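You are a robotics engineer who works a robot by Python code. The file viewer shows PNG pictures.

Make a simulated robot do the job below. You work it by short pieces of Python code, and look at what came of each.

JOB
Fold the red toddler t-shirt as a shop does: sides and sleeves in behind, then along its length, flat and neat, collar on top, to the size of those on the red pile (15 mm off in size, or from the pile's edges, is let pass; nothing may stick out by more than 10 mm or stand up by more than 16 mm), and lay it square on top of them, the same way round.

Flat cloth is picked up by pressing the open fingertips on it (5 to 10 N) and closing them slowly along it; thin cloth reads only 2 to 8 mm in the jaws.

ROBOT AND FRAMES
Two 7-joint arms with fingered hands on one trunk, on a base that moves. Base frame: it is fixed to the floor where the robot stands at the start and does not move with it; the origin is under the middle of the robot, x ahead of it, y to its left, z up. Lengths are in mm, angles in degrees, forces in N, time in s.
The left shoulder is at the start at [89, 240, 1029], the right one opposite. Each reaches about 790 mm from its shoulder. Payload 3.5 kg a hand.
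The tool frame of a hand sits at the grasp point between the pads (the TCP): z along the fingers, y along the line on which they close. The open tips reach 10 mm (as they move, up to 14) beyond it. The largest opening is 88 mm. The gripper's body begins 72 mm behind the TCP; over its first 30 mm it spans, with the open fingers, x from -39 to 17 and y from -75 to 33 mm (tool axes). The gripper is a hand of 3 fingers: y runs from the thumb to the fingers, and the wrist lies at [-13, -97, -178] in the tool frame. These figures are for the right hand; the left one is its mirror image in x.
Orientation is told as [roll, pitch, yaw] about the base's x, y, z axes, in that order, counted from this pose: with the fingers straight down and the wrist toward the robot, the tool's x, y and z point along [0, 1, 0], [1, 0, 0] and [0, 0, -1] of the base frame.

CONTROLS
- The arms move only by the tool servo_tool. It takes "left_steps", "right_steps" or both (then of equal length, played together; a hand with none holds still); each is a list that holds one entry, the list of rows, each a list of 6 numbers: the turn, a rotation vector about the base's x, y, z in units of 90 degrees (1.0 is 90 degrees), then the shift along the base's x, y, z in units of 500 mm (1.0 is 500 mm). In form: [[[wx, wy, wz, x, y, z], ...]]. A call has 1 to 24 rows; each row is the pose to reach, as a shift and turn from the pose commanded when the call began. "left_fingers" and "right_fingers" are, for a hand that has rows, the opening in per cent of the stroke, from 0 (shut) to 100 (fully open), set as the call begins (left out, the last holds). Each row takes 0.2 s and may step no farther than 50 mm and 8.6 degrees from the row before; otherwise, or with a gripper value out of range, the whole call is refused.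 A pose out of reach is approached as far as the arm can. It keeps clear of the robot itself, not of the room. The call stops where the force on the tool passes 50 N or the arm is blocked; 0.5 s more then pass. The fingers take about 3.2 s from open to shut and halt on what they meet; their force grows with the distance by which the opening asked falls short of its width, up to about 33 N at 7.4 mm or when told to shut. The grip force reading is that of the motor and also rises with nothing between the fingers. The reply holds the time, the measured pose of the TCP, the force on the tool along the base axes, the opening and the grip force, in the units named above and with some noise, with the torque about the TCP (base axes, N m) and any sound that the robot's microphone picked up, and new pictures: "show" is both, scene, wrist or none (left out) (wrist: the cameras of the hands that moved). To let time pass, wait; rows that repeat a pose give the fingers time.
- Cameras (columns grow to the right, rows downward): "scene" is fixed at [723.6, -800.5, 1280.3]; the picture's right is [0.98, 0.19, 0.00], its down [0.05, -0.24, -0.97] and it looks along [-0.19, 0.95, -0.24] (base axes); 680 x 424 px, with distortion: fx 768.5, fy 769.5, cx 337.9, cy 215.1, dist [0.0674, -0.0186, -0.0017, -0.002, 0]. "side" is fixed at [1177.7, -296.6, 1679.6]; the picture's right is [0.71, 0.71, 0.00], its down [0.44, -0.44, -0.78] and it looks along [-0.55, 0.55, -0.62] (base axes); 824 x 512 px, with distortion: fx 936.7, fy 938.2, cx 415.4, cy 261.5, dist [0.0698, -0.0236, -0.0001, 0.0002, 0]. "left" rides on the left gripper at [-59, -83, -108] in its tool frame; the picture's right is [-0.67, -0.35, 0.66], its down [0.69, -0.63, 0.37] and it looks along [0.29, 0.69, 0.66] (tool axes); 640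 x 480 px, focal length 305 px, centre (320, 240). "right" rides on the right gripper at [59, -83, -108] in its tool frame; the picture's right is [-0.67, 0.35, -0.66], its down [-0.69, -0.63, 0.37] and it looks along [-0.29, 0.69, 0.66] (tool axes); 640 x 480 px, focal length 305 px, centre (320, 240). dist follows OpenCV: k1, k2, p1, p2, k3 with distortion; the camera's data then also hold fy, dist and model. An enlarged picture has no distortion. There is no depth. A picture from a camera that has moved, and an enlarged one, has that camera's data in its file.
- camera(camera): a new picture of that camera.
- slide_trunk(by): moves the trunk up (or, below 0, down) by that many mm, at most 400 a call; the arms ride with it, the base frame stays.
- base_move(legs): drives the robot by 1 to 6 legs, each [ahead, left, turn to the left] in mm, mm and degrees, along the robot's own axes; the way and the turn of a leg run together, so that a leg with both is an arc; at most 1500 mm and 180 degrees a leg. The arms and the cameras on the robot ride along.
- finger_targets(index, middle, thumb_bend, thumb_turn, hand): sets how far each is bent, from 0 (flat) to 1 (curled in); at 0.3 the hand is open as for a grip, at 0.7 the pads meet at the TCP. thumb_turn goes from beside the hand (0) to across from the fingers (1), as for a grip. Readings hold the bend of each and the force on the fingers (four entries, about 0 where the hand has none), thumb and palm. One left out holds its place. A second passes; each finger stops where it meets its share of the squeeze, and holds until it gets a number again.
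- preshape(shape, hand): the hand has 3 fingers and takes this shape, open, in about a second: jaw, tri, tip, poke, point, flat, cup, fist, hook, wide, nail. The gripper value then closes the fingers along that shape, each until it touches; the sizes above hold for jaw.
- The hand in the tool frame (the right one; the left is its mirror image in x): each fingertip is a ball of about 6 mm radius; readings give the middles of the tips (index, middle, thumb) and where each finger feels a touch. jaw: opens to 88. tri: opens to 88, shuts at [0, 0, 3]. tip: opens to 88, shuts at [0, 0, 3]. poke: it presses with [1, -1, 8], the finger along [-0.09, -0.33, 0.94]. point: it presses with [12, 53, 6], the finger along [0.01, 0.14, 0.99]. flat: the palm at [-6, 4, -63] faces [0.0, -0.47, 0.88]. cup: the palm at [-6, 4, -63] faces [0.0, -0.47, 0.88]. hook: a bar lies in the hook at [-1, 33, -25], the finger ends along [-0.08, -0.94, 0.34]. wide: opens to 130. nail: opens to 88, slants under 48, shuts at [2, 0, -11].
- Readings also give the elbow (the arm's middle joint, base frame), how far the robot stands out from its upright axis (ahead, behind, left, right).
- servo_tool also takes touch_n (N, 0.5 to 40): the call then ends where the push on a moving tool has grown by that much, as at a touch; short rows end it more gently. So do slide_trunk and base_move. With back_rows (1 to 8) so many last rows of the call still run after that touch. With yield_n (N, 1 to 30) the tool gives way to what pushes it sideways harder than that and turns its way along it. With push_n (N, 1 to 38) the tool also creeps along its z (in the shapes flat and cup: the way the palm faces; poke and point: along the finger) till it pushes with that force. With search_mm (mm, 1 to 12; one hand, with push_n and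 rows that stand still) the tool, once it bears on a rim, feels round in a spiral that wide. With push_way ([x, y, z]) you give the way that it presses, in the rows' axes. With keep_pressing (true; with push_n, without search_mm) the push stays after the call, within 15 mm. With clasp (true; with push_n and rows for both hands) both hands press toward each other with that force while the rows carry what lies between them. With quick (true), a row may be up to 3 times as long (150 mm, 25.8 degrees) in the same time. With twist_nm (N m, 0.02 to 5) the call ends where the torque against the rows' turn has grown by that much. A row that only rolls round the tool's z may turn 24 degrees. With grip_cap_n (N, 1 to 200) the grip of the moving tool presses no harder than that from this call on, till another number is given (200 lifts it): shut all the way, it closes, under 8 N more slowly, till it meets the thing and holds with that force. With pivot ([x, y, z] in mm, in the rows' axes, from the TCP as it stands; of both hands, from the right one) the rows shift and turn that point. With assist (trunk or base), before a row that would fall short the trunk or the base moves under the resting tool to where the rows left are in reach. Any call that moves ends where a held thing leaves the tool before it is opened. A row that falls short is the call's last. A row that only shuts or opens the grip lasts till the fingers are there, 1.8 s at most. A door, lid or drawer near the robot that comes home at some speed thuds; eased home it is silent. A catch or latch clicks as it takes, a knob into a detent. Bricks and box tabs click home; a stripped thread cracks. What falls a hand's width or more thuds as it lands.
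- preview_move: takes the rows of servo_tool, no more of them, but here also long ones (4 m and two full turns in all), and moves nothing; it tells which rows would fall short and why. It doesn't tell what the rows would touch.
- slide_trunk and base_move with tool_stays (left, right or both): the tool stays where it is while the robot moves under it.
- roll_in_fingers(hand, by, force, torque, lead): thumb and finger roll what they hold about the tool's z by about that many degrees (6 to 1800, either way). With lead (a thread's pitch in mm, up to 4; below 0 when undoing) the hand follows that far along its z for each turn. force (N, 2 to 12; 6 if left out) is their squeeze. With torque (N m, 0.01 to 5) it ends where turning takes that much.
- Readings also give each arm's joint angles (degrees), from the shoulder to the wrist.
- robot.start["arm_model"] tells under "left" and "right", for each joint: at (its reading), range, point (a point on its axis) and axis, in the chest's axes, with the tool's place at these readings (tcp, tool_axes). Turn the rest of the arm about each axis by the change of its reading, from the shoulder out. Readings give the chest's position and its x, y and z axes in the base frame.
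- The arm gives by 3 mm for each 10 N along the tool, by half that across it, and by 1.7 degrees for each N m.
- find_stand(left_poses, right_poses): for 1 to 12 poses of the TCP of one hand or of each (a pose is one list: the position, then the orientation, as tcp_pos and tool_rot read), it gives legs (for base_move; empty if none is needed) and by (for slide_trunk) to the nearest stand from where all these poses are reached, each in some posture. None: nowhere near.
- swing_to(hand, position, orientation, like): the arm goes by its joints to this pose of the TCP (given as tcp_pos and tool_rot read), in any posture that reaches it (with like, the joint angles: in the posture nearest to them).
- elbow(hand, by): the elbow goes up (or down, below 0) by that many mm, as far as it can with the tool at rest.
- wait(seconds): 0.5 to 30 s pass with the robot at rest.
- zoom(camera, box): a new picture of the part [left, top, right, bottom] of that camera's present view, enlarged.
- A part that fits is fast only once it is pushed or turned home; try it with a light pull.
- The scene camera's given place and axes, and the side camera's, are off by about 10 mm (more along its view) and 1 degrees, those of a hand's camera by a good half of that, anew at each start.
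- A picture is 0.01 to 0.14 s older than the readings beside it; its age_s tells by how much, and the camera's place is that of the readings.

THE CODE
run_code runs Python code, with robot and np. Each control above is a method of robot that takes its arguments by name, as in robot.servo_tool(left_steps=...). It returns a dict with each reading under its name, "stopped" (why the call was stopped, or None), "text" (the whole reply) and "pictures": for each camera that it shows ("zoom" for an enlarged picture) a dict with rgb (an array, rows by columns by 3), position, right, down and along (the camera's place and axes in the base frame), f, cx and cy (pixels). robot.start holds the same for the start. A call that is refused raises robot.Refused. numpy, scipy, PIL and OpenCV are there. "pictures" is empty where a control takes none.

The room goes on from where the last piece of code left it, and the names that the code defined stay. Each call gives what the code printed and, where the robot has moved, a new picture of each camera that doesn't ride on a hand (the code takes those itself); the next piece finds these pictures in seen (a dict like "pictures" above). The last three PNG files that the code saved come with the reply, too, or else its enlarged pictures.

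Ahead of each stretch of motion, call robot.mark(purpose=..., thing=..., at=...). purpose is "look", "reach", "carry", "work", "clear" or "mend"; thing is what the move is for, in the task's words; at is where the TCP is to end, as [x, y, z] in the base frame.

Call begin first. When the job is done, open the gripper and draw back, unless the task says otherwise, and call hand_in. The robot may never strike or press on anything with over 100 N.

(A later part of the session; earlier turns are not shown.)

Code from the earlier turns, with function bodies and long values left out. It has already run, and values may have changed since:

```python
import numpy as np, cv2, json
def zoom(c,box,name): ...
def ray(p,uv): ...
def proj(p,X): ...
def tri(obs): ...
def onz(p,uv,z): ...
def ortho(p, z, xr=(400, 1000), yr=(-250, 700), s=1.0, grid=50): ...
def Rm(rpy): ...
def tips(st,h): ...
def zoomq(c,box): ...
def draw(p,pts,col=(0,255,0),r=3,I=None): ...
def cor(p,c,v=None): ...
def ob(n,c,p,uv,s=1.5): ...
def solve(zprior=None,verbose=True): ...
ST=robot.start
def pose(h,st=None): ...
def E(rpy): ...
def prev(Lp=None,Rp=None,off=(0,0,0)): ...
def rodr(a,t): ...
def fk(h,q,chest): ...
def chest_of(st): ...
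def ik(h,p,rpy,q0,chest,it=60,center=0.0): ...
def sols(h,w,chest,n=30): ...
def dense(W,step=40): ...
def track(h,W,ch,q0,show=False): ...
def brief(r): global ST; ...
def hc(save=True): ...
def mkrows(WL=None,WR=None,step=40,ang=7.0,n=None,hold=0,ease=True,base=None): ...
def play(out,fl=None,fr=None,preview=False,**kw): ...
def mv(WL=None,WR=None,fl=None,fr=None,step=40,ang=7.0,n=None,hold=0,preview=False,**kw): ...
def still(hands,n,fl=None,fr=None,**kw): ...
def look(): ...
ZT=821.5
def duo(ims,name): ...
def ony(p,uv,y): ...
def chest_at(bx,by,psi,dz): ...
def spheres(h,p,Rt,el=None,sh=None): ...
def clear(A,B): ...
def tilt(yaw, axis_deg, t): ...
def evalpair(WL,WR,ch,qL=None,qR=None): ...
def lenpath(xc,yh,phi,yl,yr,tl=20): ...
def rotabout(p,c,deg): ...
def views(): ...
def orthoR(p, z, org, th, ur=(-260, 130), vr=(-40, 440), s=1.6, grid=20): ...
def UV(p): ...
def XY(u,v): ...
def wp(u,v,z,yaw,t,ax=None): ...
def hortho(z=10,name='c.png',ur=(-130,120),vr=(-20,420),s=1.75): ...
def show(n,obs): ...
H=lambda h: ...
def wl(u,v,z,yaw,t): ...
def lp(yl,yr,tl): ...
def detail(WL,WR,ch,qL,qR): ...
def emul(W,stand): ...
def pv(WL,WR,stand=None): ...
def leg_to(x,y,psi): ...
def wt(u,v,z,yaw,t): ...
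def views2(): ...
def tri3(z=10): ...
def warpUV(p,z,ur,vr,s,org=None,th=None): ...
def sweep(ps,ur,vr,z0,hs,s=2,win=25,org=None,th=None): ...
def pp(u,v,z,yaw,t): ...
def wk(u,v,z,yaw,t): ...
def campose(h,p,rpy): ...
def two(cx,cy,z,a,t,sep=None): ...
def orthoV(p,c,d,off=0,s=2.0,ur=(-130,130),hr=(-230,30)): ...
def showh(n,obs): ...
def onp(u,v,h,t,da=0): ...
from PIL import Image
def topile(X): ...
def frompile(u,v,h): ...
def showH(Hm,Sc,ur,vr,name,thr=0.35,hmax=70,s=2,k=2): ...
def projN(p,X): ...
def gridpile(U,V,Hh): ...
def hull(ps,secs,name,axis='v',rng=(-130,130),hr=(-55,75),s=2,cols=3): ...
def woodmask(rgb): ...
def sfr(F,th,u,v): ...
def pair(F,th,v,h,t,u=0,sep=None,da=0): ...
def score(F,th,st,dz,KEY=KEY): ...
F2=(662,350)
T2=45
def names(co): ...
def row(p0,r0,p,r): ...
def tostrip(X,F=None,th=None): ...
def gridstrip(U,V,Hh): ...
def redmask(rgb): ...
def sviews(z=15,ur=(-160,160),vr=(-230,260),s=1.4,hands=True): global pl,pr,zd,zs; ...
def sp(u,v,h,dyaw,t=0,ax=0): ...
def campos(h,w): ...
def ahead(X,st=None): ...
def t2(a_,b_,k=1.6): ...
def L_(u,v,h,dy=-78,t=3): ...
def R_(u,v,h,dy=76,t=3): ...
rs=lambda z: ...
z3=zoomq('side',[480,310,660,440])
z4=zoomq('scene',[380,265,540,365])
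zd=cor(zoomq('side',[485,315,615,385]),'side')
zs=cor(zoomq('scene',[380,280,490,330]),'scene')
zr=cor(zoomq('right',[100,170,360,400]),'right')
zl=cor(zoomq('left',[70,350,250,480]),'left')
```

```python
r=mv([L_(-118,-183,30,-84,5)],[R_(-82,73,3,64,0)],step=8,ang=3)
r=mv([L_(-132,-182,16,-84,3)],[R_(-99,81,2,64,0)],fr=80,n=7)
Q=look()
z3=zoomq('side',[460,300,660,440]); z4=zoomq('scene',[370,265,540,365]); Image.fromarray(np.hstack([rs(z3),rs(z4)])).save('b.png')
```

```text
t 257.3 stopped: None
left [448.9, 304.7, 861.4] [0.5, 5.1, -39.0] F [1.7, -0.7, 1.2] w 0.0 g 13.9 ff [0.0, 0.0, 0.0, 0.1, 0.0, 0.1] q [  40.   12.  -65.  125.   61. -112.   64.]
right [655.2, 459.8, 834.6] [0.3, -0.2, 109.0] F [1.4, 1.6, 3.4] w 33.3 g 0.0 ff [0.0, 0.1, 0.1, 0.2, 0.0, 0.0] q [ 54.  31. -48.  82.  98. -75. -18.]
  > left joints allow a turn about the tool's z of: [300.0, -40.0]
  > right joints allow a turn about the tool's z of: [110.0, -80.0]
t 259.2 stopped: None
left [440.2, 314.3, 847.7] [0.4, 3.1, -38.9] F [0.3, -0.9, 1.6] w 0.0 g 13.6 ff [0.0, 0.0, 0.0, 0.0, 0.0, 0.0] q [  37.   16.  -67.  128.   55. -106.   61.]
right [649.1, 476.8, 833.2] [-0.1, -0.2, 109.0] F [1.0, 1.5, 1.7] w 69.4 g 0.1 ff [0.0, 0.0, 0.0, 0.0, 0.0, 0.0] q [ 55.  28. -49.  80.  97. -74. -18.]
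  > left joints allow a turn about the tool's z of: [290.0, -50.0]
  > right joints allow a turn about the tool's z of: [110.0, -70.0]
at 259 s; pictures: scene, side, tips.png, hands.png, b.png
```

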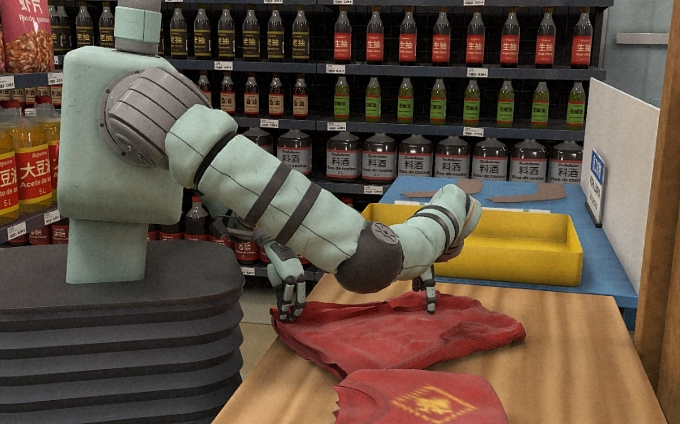

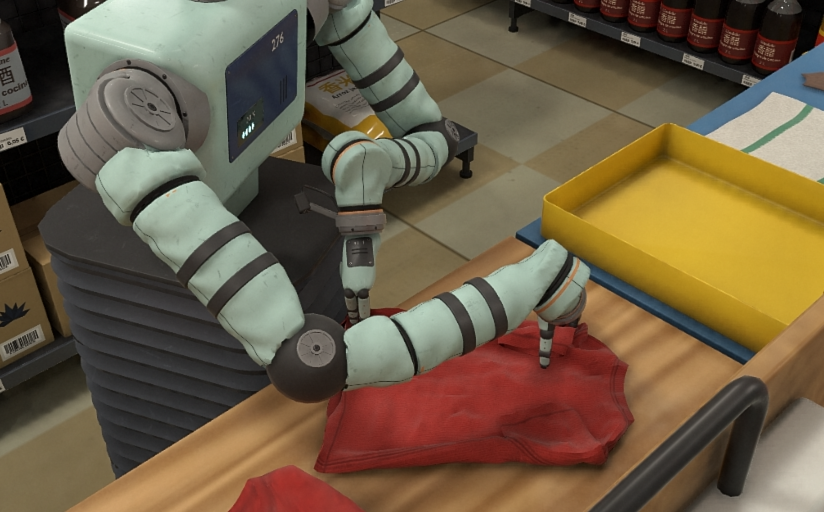

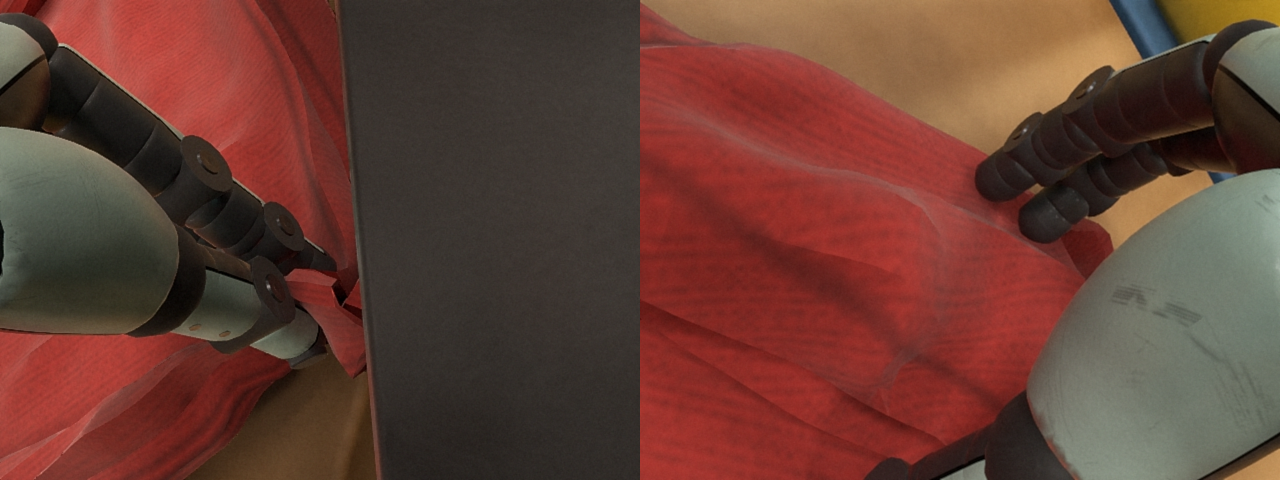

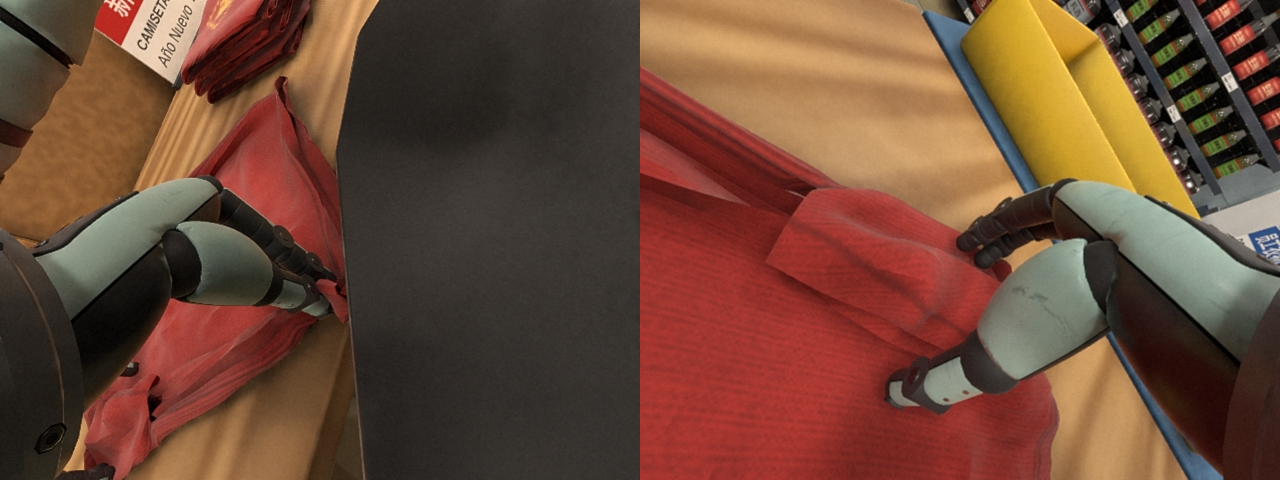

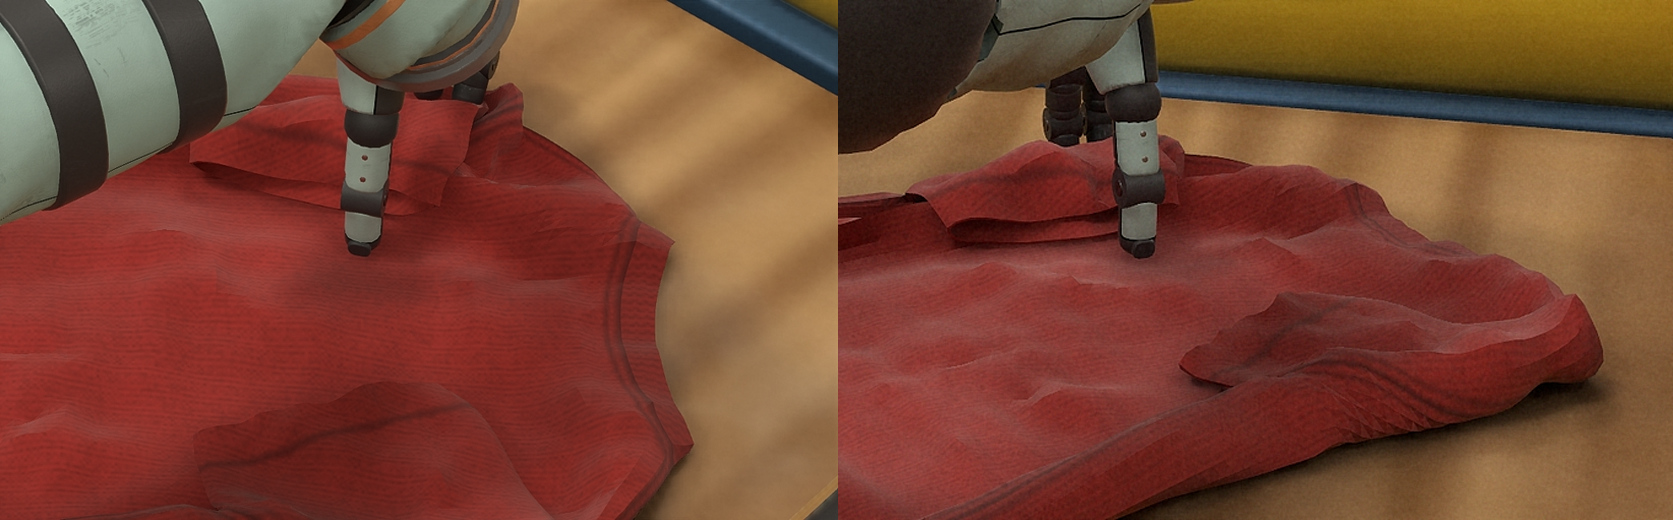

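```python
r=still(['right'],3,push_n=6)
print(ST['right_fingertips'])
p_,r_=pose('right'); d_=np.array(R_(-107,85,0,64)[:3])-np.array(R_(-99,81,0,64)[:3])
r=mv(None,[list(p_+d_)+list(r_)],fr=100,n=4,hold=1,push_n=6)
Q=look()
z3=zoomq('side',[460,300,660,440]); z4=zoomq('scene',[370,265,540,365]); Image.fromarray(np.hstack([rs(z3),rs(z4)])).save('b.png')
```

```text
t 260.0 stopped: None
left [440.1, 314.2, 847.8] [0.4, 3.0, -38.9] F [0.4, -0.8, 1.5] w 0.0 g 14.5 ff [0.1, 0.0, 0.0, 0.0, 0.0, 0.1] q [  37.   16.  -67.  128.   55. -106.   61.]
right [649.1, 476.9, 831.5] [-0.1, -0.3, 109.0] F [0.9, 1.0, 4.9] w 69.4 g 0.2 ff [0.2, 0.0, 0.0, 0.1, 0.0, 0.1] q [ 55.  28. -48.  80.  97. -74. -18.]
  > right joints allow a turn about the tool's z of: [110.0, -70.0]
[[5.1, 41.5, 3.7], [-9.2, 41.1, 2.9], [0.2, -41.2, 2.3]]
t 261.5 stopped: None
left [440.2, 314.4, 847.7] [0.4, 3.1, -38.9] F [0.7, -0.5, 1.6] w 0.0 g 13.7 ff [0.1, 0.0, 0.1, 0.0, 0.1, 0.0] q [  37.   16.  -67.  128.   55. -106.   61.]
right [647.1, 485.5, 830.6] [-0.2, -0.4, 109.0] F [2.0, 0.2, 5.2] w 82.2 g 0.0 ff [0.1, 0.0, 0.1, 0.0, 0.0, 0.0] q [ 56.  27. -49.  78.  96. -74. -18.]
  > right joints allow a turn about the tool's z of: [110.0, -60.0]
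at 262 s; pictures: scene, side, tips.png, hands.png, b.png
```

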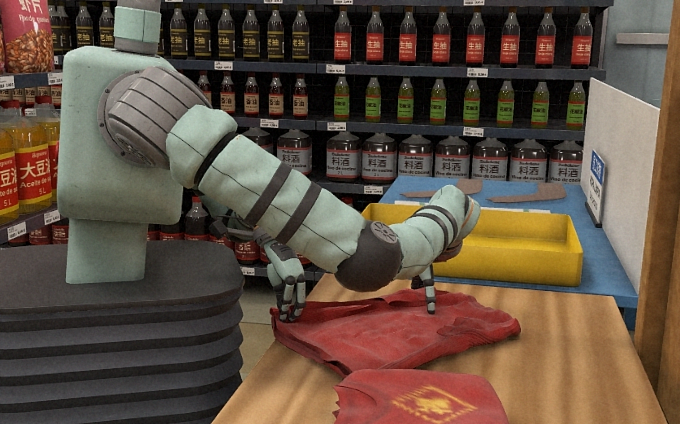

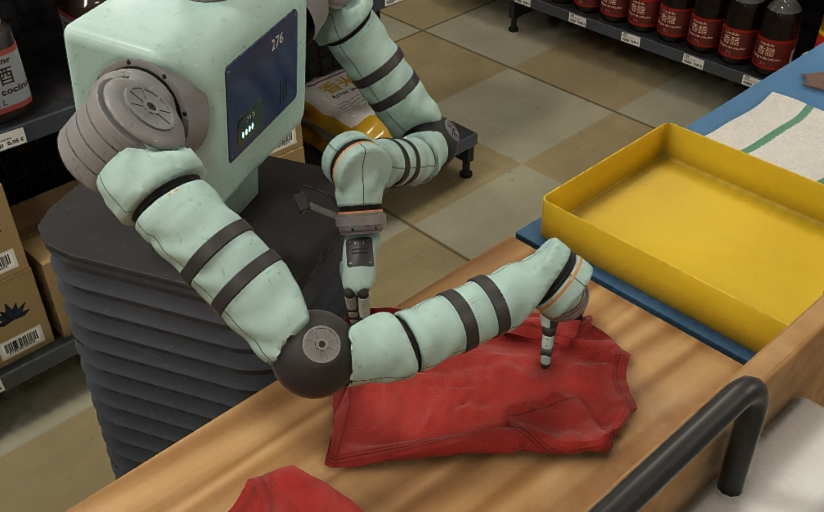

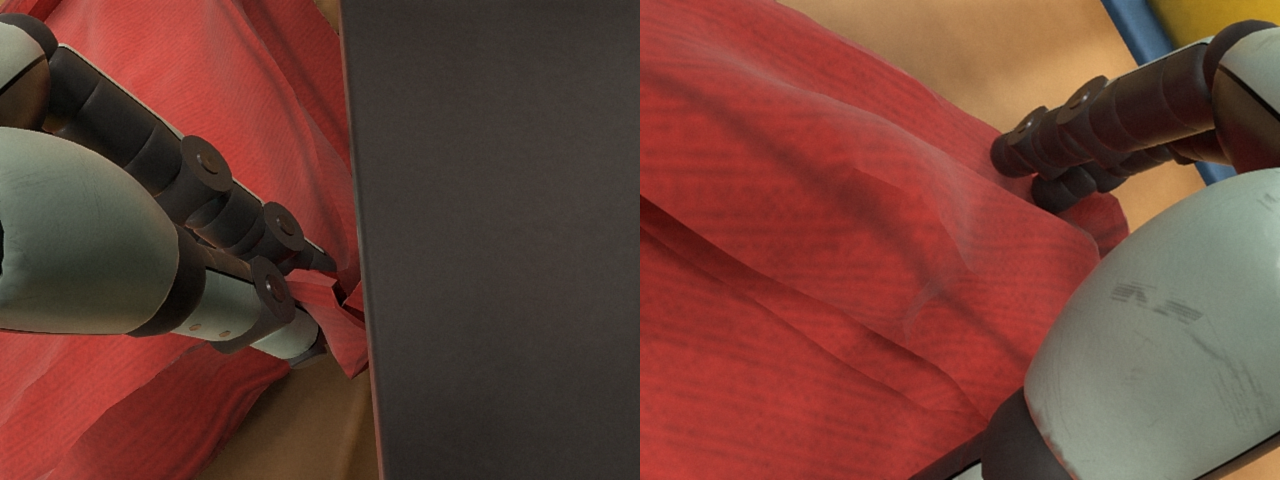

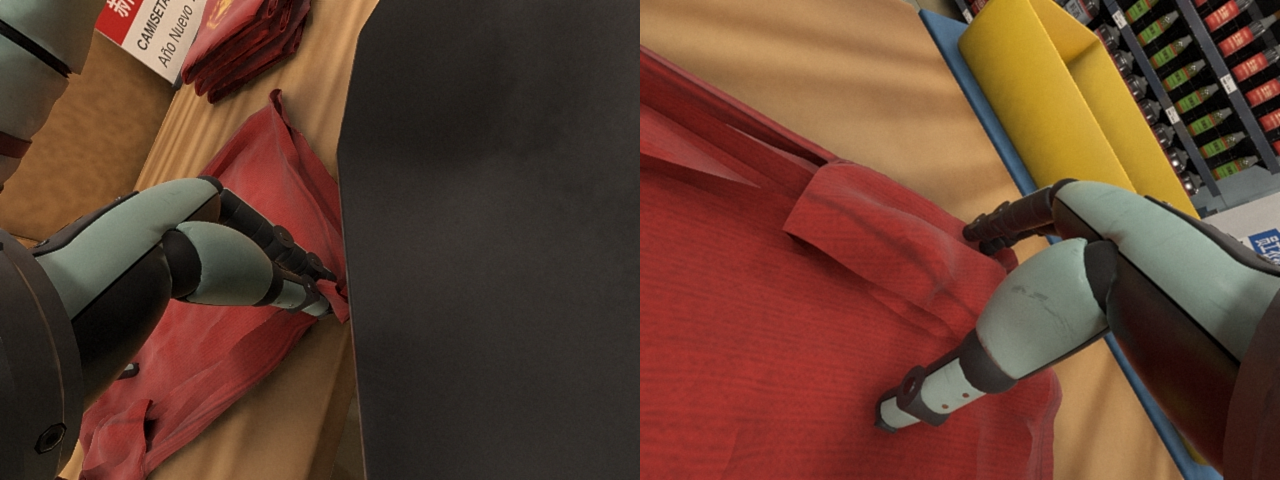

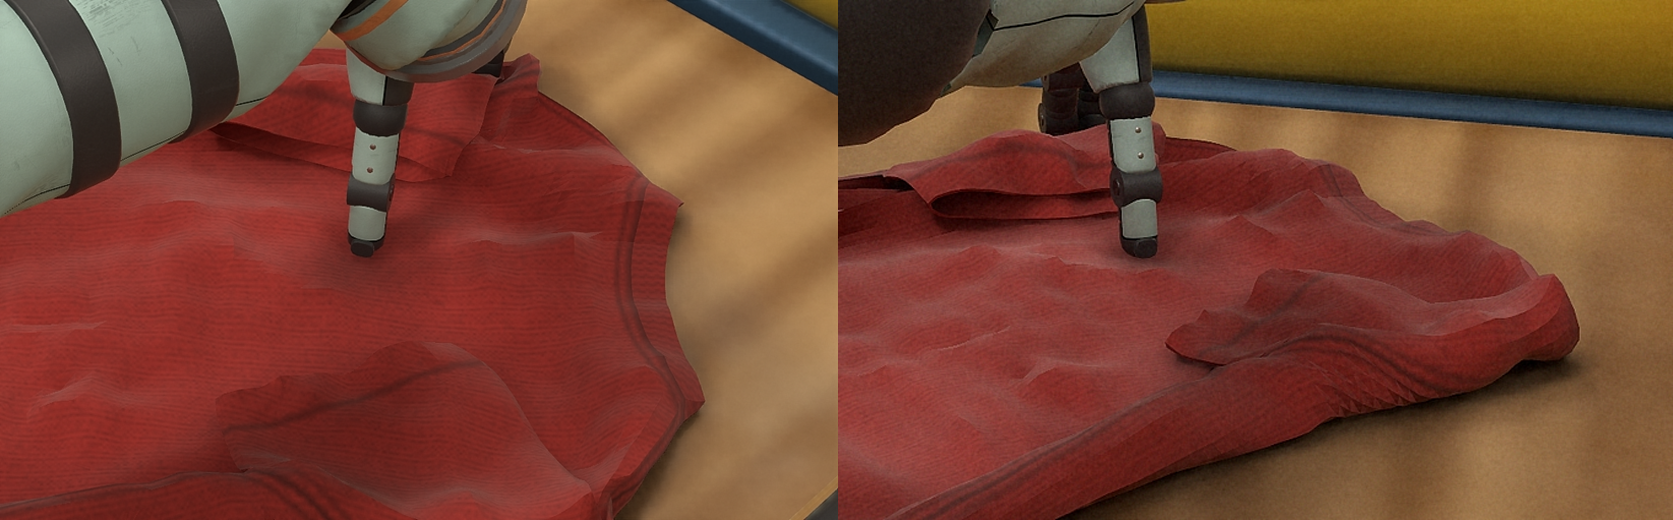

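```python
r=mv(None,[R_(-107,85,22,64,0)],n=2)
r=mv(None,[R_(-108,80,45,68,-3)],fr=36,n=3,hold=2)
Q=look()
zd=cor(zoomq('side',[485,300,615,375]),'side'); zs=cor(zoomq('scene',[375,275,485,330]),'scene'); zr=cor(zoomq('right',[100,150,380,400]),'right'); zl=cor(zoomq('left',[50,350,230,480]),'left')
Image.fromarray(zd['rgb']).save('a.png'); Image.fromarray(zs['rgb']).save('b.png'); Image.fromarray(np.hstack([zr['rgb'],zl['rgb']])).save('c.png')
```

```text
t 262.6 stopped: None
left [440.4, 314.4, 847.5] [0.4, 3.0, -38.9] F [0.4, -1.3, 1.3] w 0.0 g 14.4 ff [0.0, 0.1, 0.1, 0.1, 0.1, 0.0] q [  37.   16.  -67.  127.   55. -106.   61.]
right [646.1, 485.7, 852.3] [0.0, 0.2, 109.1] F [1.0, 0.3, 1.8] w 82.2 g 0.0 ff [0.0, 0.0, 0.1, 0.1, 0.0, 0.0] q [ 58.  28. -49.  81.  98. -76. -14.]
  > right joints allow a turn about the tool's z of: [120.0, -70.0]
t 264.0 stopped: None
left [440.5, 314.5, 847.4] [0.4, 3.1, -38.9] F [0.3, -1.4, 1.3] w 0.0 g 13.6 ff [0.0, 0.0, 0.0, 0.0, 0.1, 0.0] q [  37.   16.  -67.  127.   55. -106.   61.]
right [642.4, 483.3, 876.7] [1.3, -2.6, 112.7] F [0.5, 1.1, 1.7] w 32.6 g 0.0 ff [0.0, 0.0, 0.0, 0.1, 0.1, 0.0] q [ 59.  29. -47.  82. 104. -79. -17.]
  > right joints allow a turn about the tool's z of: [130.0, -80.0]
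at 264 s; pictures: scene, side, a.png, b.png, c.png
```

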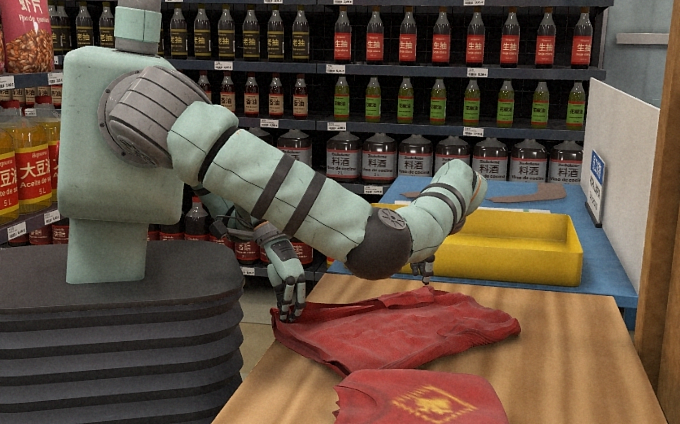

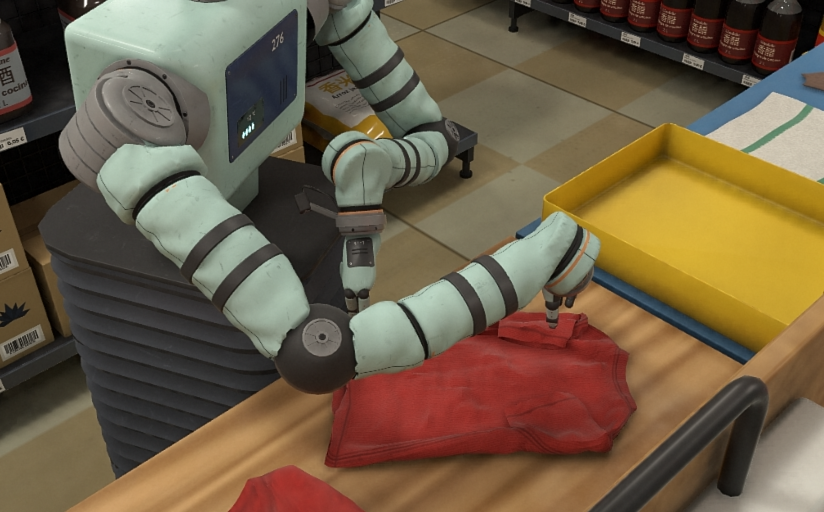

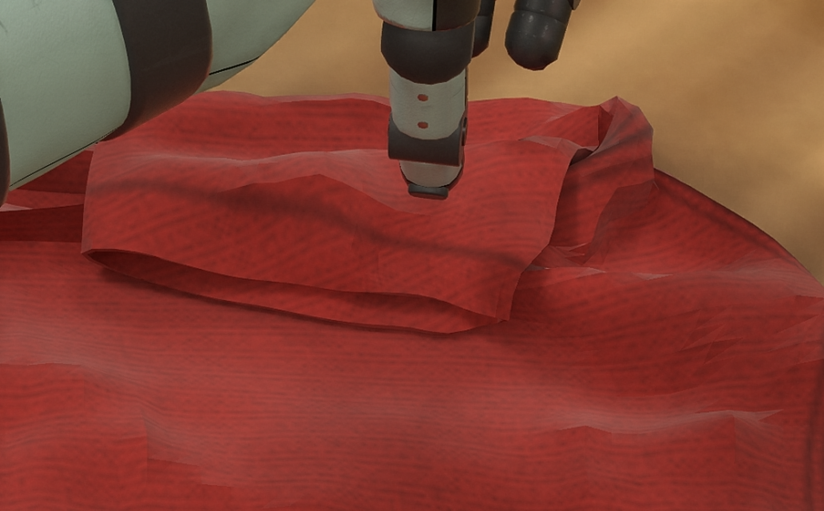

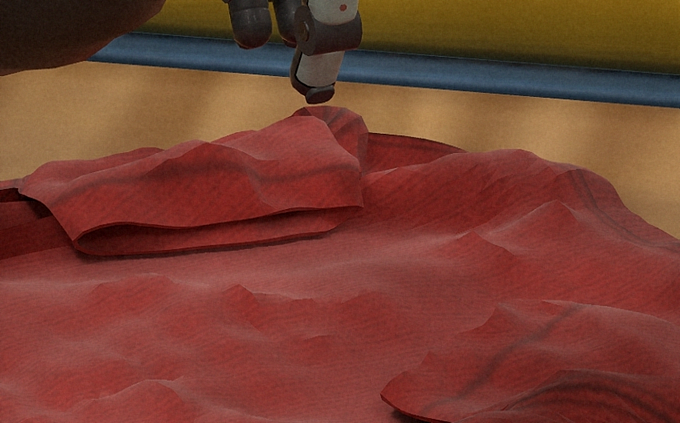

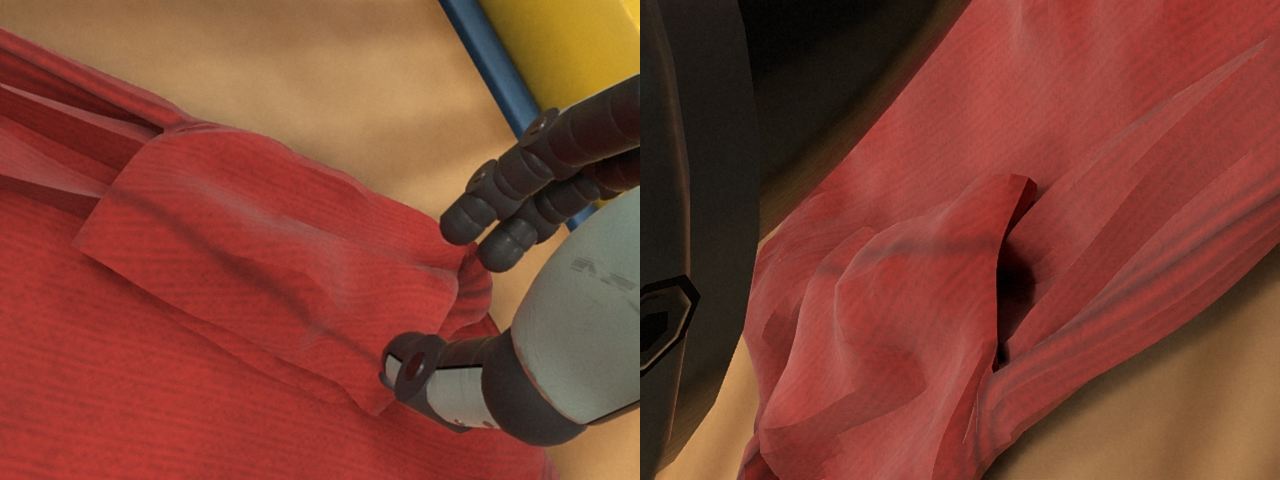

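```python
for n,obs in [('cuff low',[(zd,(83,252)),(zs,(72,243)),(zr,(75,245))]),('cuff top',[(zd,(509,320)),(zs,(362,207)),(zr,(376,415))]),('crest top',[(zd,(575,150)),(zs,(325,122)),(zr,(457,275))]),('crest mid',[(zd,(315,174)),(zs,(200,141))]),('stitch top',[(zd,(525,266)),(zs,(360,165))]),('shoulder',[(zd,(615,98)),(zs,(340,106))]),('ridge',[(zd,(720,263)),(zs,(505,150))])]:
    o=tri(obs); print(n,tostrip(o[0]),o[1])
Hm,Sc=sweep([zd,zr],(-160,-50),(0,130),ZT,np.arange(0,40,0.7),org=np.array(F2,float),th=T2)
_=showH(Hm,Sc,(-160,-50),(0,130),'h.png',hmax=40,k=3)
sviews(z=5,vr=(-240,210),ur=(-190,150),s=1.6,hands=False)
```

```text
cuff low [-110.5    5.5    8.5] [0.5, 0.6, 0.2]
cuff top [-88.9  92.1   8.9] [0.3, 0.3, 0.2]
crest top [-133.6  112.2   17.7] [1.9, 3.5, 3.0]
crest mid [-113.1   52.7   28.3] [0.0, 0.0]
stitch top [-93.9  95.   19.3] [0.3, 0.3]
shoulder [-136.5  120.7   23.2] [4.4, 4.4]
ridge [-83.7 135.6  23.1] [5.3, 5.3]
at 264 s; pictures: h.png, o.png
```

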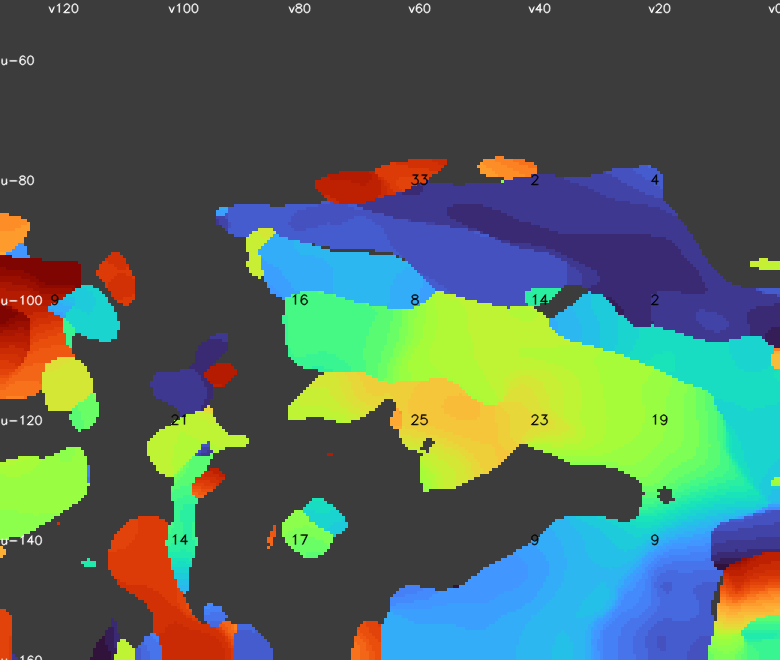

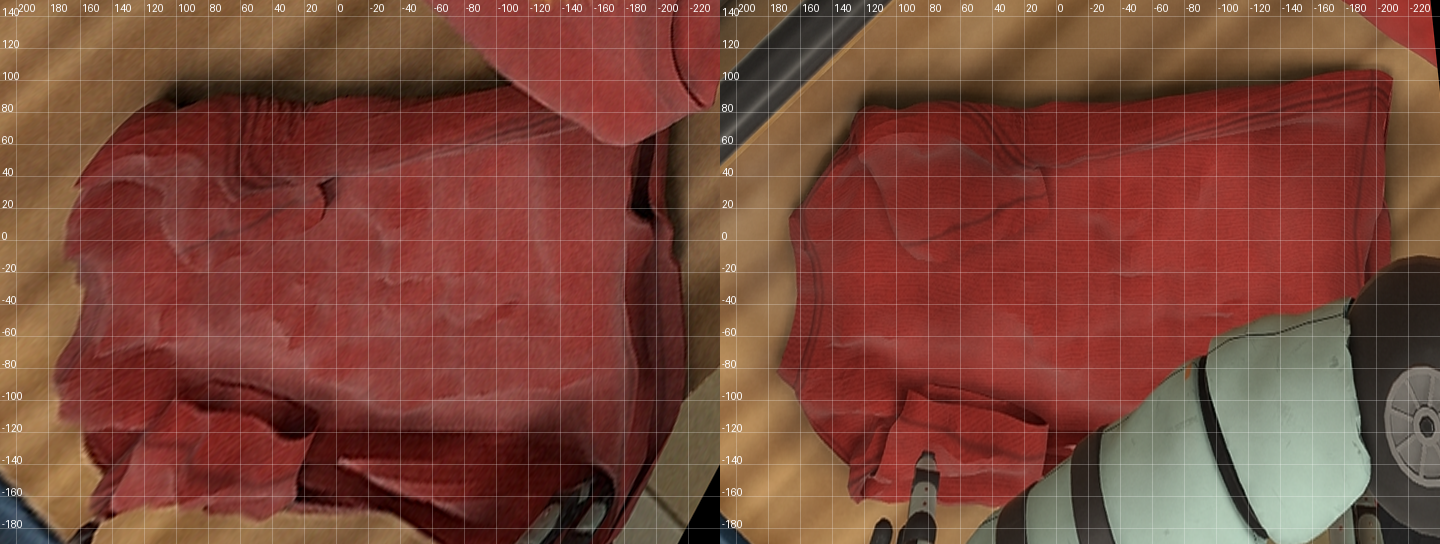

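```python
robot.mark(purpose='reach', thing='left sleeve of the red toddler t-shirt', at=R_(-113,63,14)[:3])
r=mv(None,[R_(-112,66,28,76,-1),R_(-113,63,14,78,0)],step=10,ang=4)
r=still(['right'],7,fr=0,grip_cap_n=14)
print(ST['right_fingertips'])
r=mv(None,[R_(-113,63,40,78,0)],step=10)
Q=look()
z3=zoomq('side',[460,300,660,440]); z4=zoomq('scene',[370,265,540,365]); Image.fromarray(np.hstack([rs(z3),rs(z4)])).save('b.png')
```

```text
t 265.5 stopped: None
left [440.5, 314.5, 847.4] [0.4, 3.1, -38.9] F [0.4, -1.3, 1.4] w 0.0 g 14.1 ff [0.0, 0.1, 0.0, 0.0, 0.1, 0.0] q [  37.   16.  -67.  127.   55. -106.   61.]
right [625.8, 474.2, 844.8] [0.0, -0.2, 123.3] F [1.0, 0.5, 1.4] w 31.7 g 0.1 ff [0.1, 0.0, 0.1, 0.0, 0.0, 0.0] q [ 57.  27. -49.  80. 106. -82. -27.]
  > right joints allow a turn about the tool's z of: [120.0, -90.0]
t 268.4 stopped: None
left [440.5, 314.5, 847.4] [0.4, 3.1, -38.9] F [0.4, -1.4, 1.3] w 0.0 g 13.9 ff [0.1, 0.0, 0.0, 0.0, 0.0, 0.0] q [  37.   16.  -67.  127.   55. -106.   61.]
right [626.2, 474.4, 845.6] [0.0, -0.2, 123.3] F [0.7, 0.1, 1.6] w 0.0 g 14.2 ff [0.0, 0.0, 0.1, 0.1, 0.1, 0.0] q [ 57.  27. -49.  80. 107. -82. -27.]
  > right joints allow a turn about the tool's z of: [120.0, -90.0]
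[[6.8, 0.1, 3.3], [-9.4, 2.0, 4.5], [-1.3, -7.2, 2.9]]
t 269.5 stopped: None
left [440.4, 314.5, 847.4] [0.4, 3.1, -38.9] F [0.4, -1.5, 1.4] w 0.0 g 14.1 ff [0.0, 0.0, 0.1, 0.1, 0.0, 0.1] q [  37.   16.  -67.  127.   55. -106.   61.]
right [627.3, 474.8, 871.0] [-0.3, 0.2, 122.9] F [1.1, 0.1, 1.0] w 0.0 g 13.8 ff [0.0, 0.1, 0.0, 0.1, 0.0, 0.0] q [ 60.  29. -49.  82. 108. -84. -23.]
  > right joints allow a turn about the tool's z of: [130.0, -210.0]
at 270 s; pictures: scene, side, tips.png, hands.png, b.png
```

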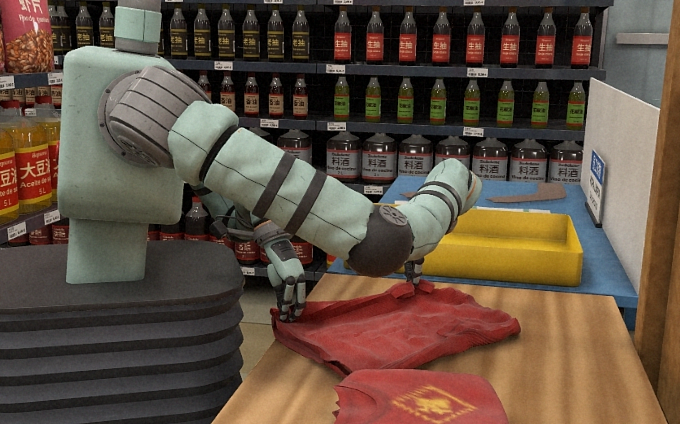

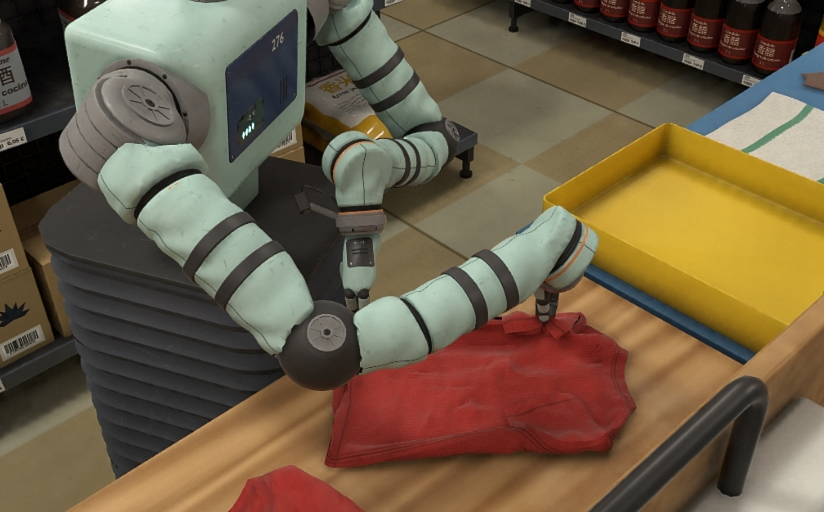

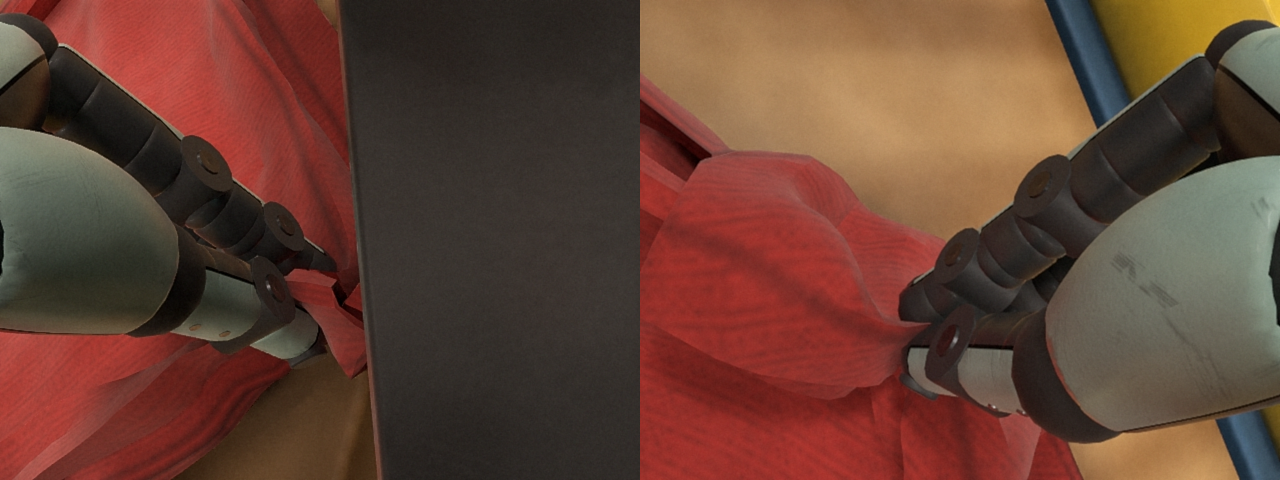

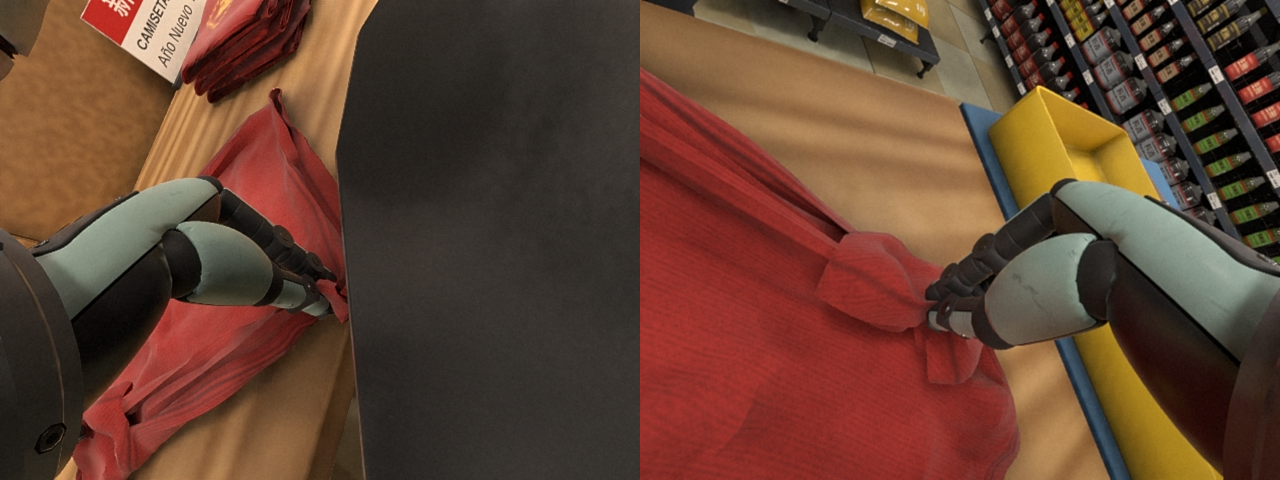

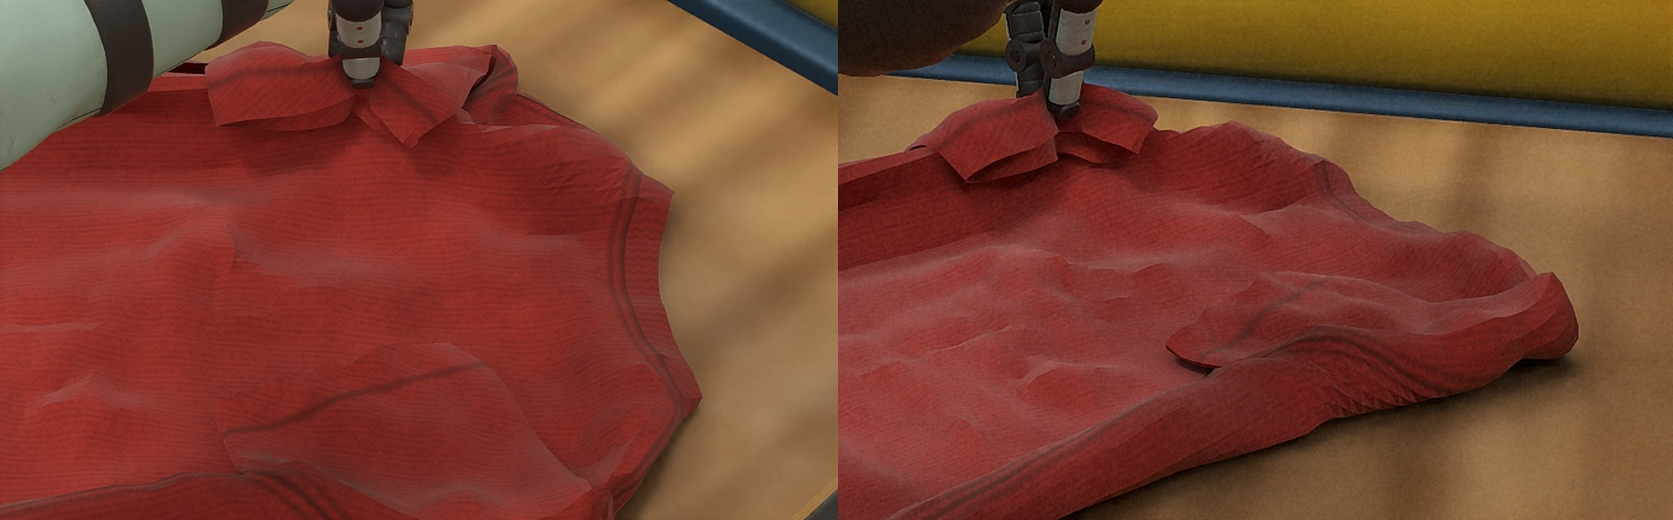

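```python
robot.mark(purpose='work', thing='left side and sleeve of the red toddler t-shirt (fold in)', at=R_(0,58,16)[:3])
WL_=[L_(-134,-182,30,-84,5),L_(-128,-182,42,-84,8)]; WR_=[R_(-128,62,72,78,0),R_(-128,60,106,78,-3)]
print(evalpair(WL_,WR_,chest_of(ST),ST['left_joint angles'],ST['right_joint angles']))
r=mv(WL_,WR_,step=12,ang=4)
Q=look()
z3=zoomq('side',[400,260,660,440]); z4=zoomq('scene',[330,235,540,375]); Image.fromarray(np.hstack([rs(z3),rs(z4)])).save('b.png')
```

```text
(0, 16, 129)
t 271.2 stopped: None
left [442.8, 312.1, 873.4] [0.8, 7.9, -39.0] F [-0.7, 0.0, -0.1] w 0.0 g 13.9 ff [0.0, 0.1, 0.0, 0.0, 0.1, 0.1] q [  42.   11.  -64.  127.   68. -120.   69.]
right [613.3, 482.8, 938.0] [0.6, -3.0, 123.0] F [0.3, -0.2, 0.8] w 0.0 g 14.5 ff [0.0, 0.0, 0.0, 0.0, 0.0, 0.1] q [ 64.  31. -47.  88. 115. -86. -16.]
  > left joints allow a turn about the tool's z of: [190.0, -40.0]
  > right joints allow a turn about the tool's z of: [130.0, -80.0]
at 272 s; pictures: scene, side, tips.png, hands.png, b.png
```

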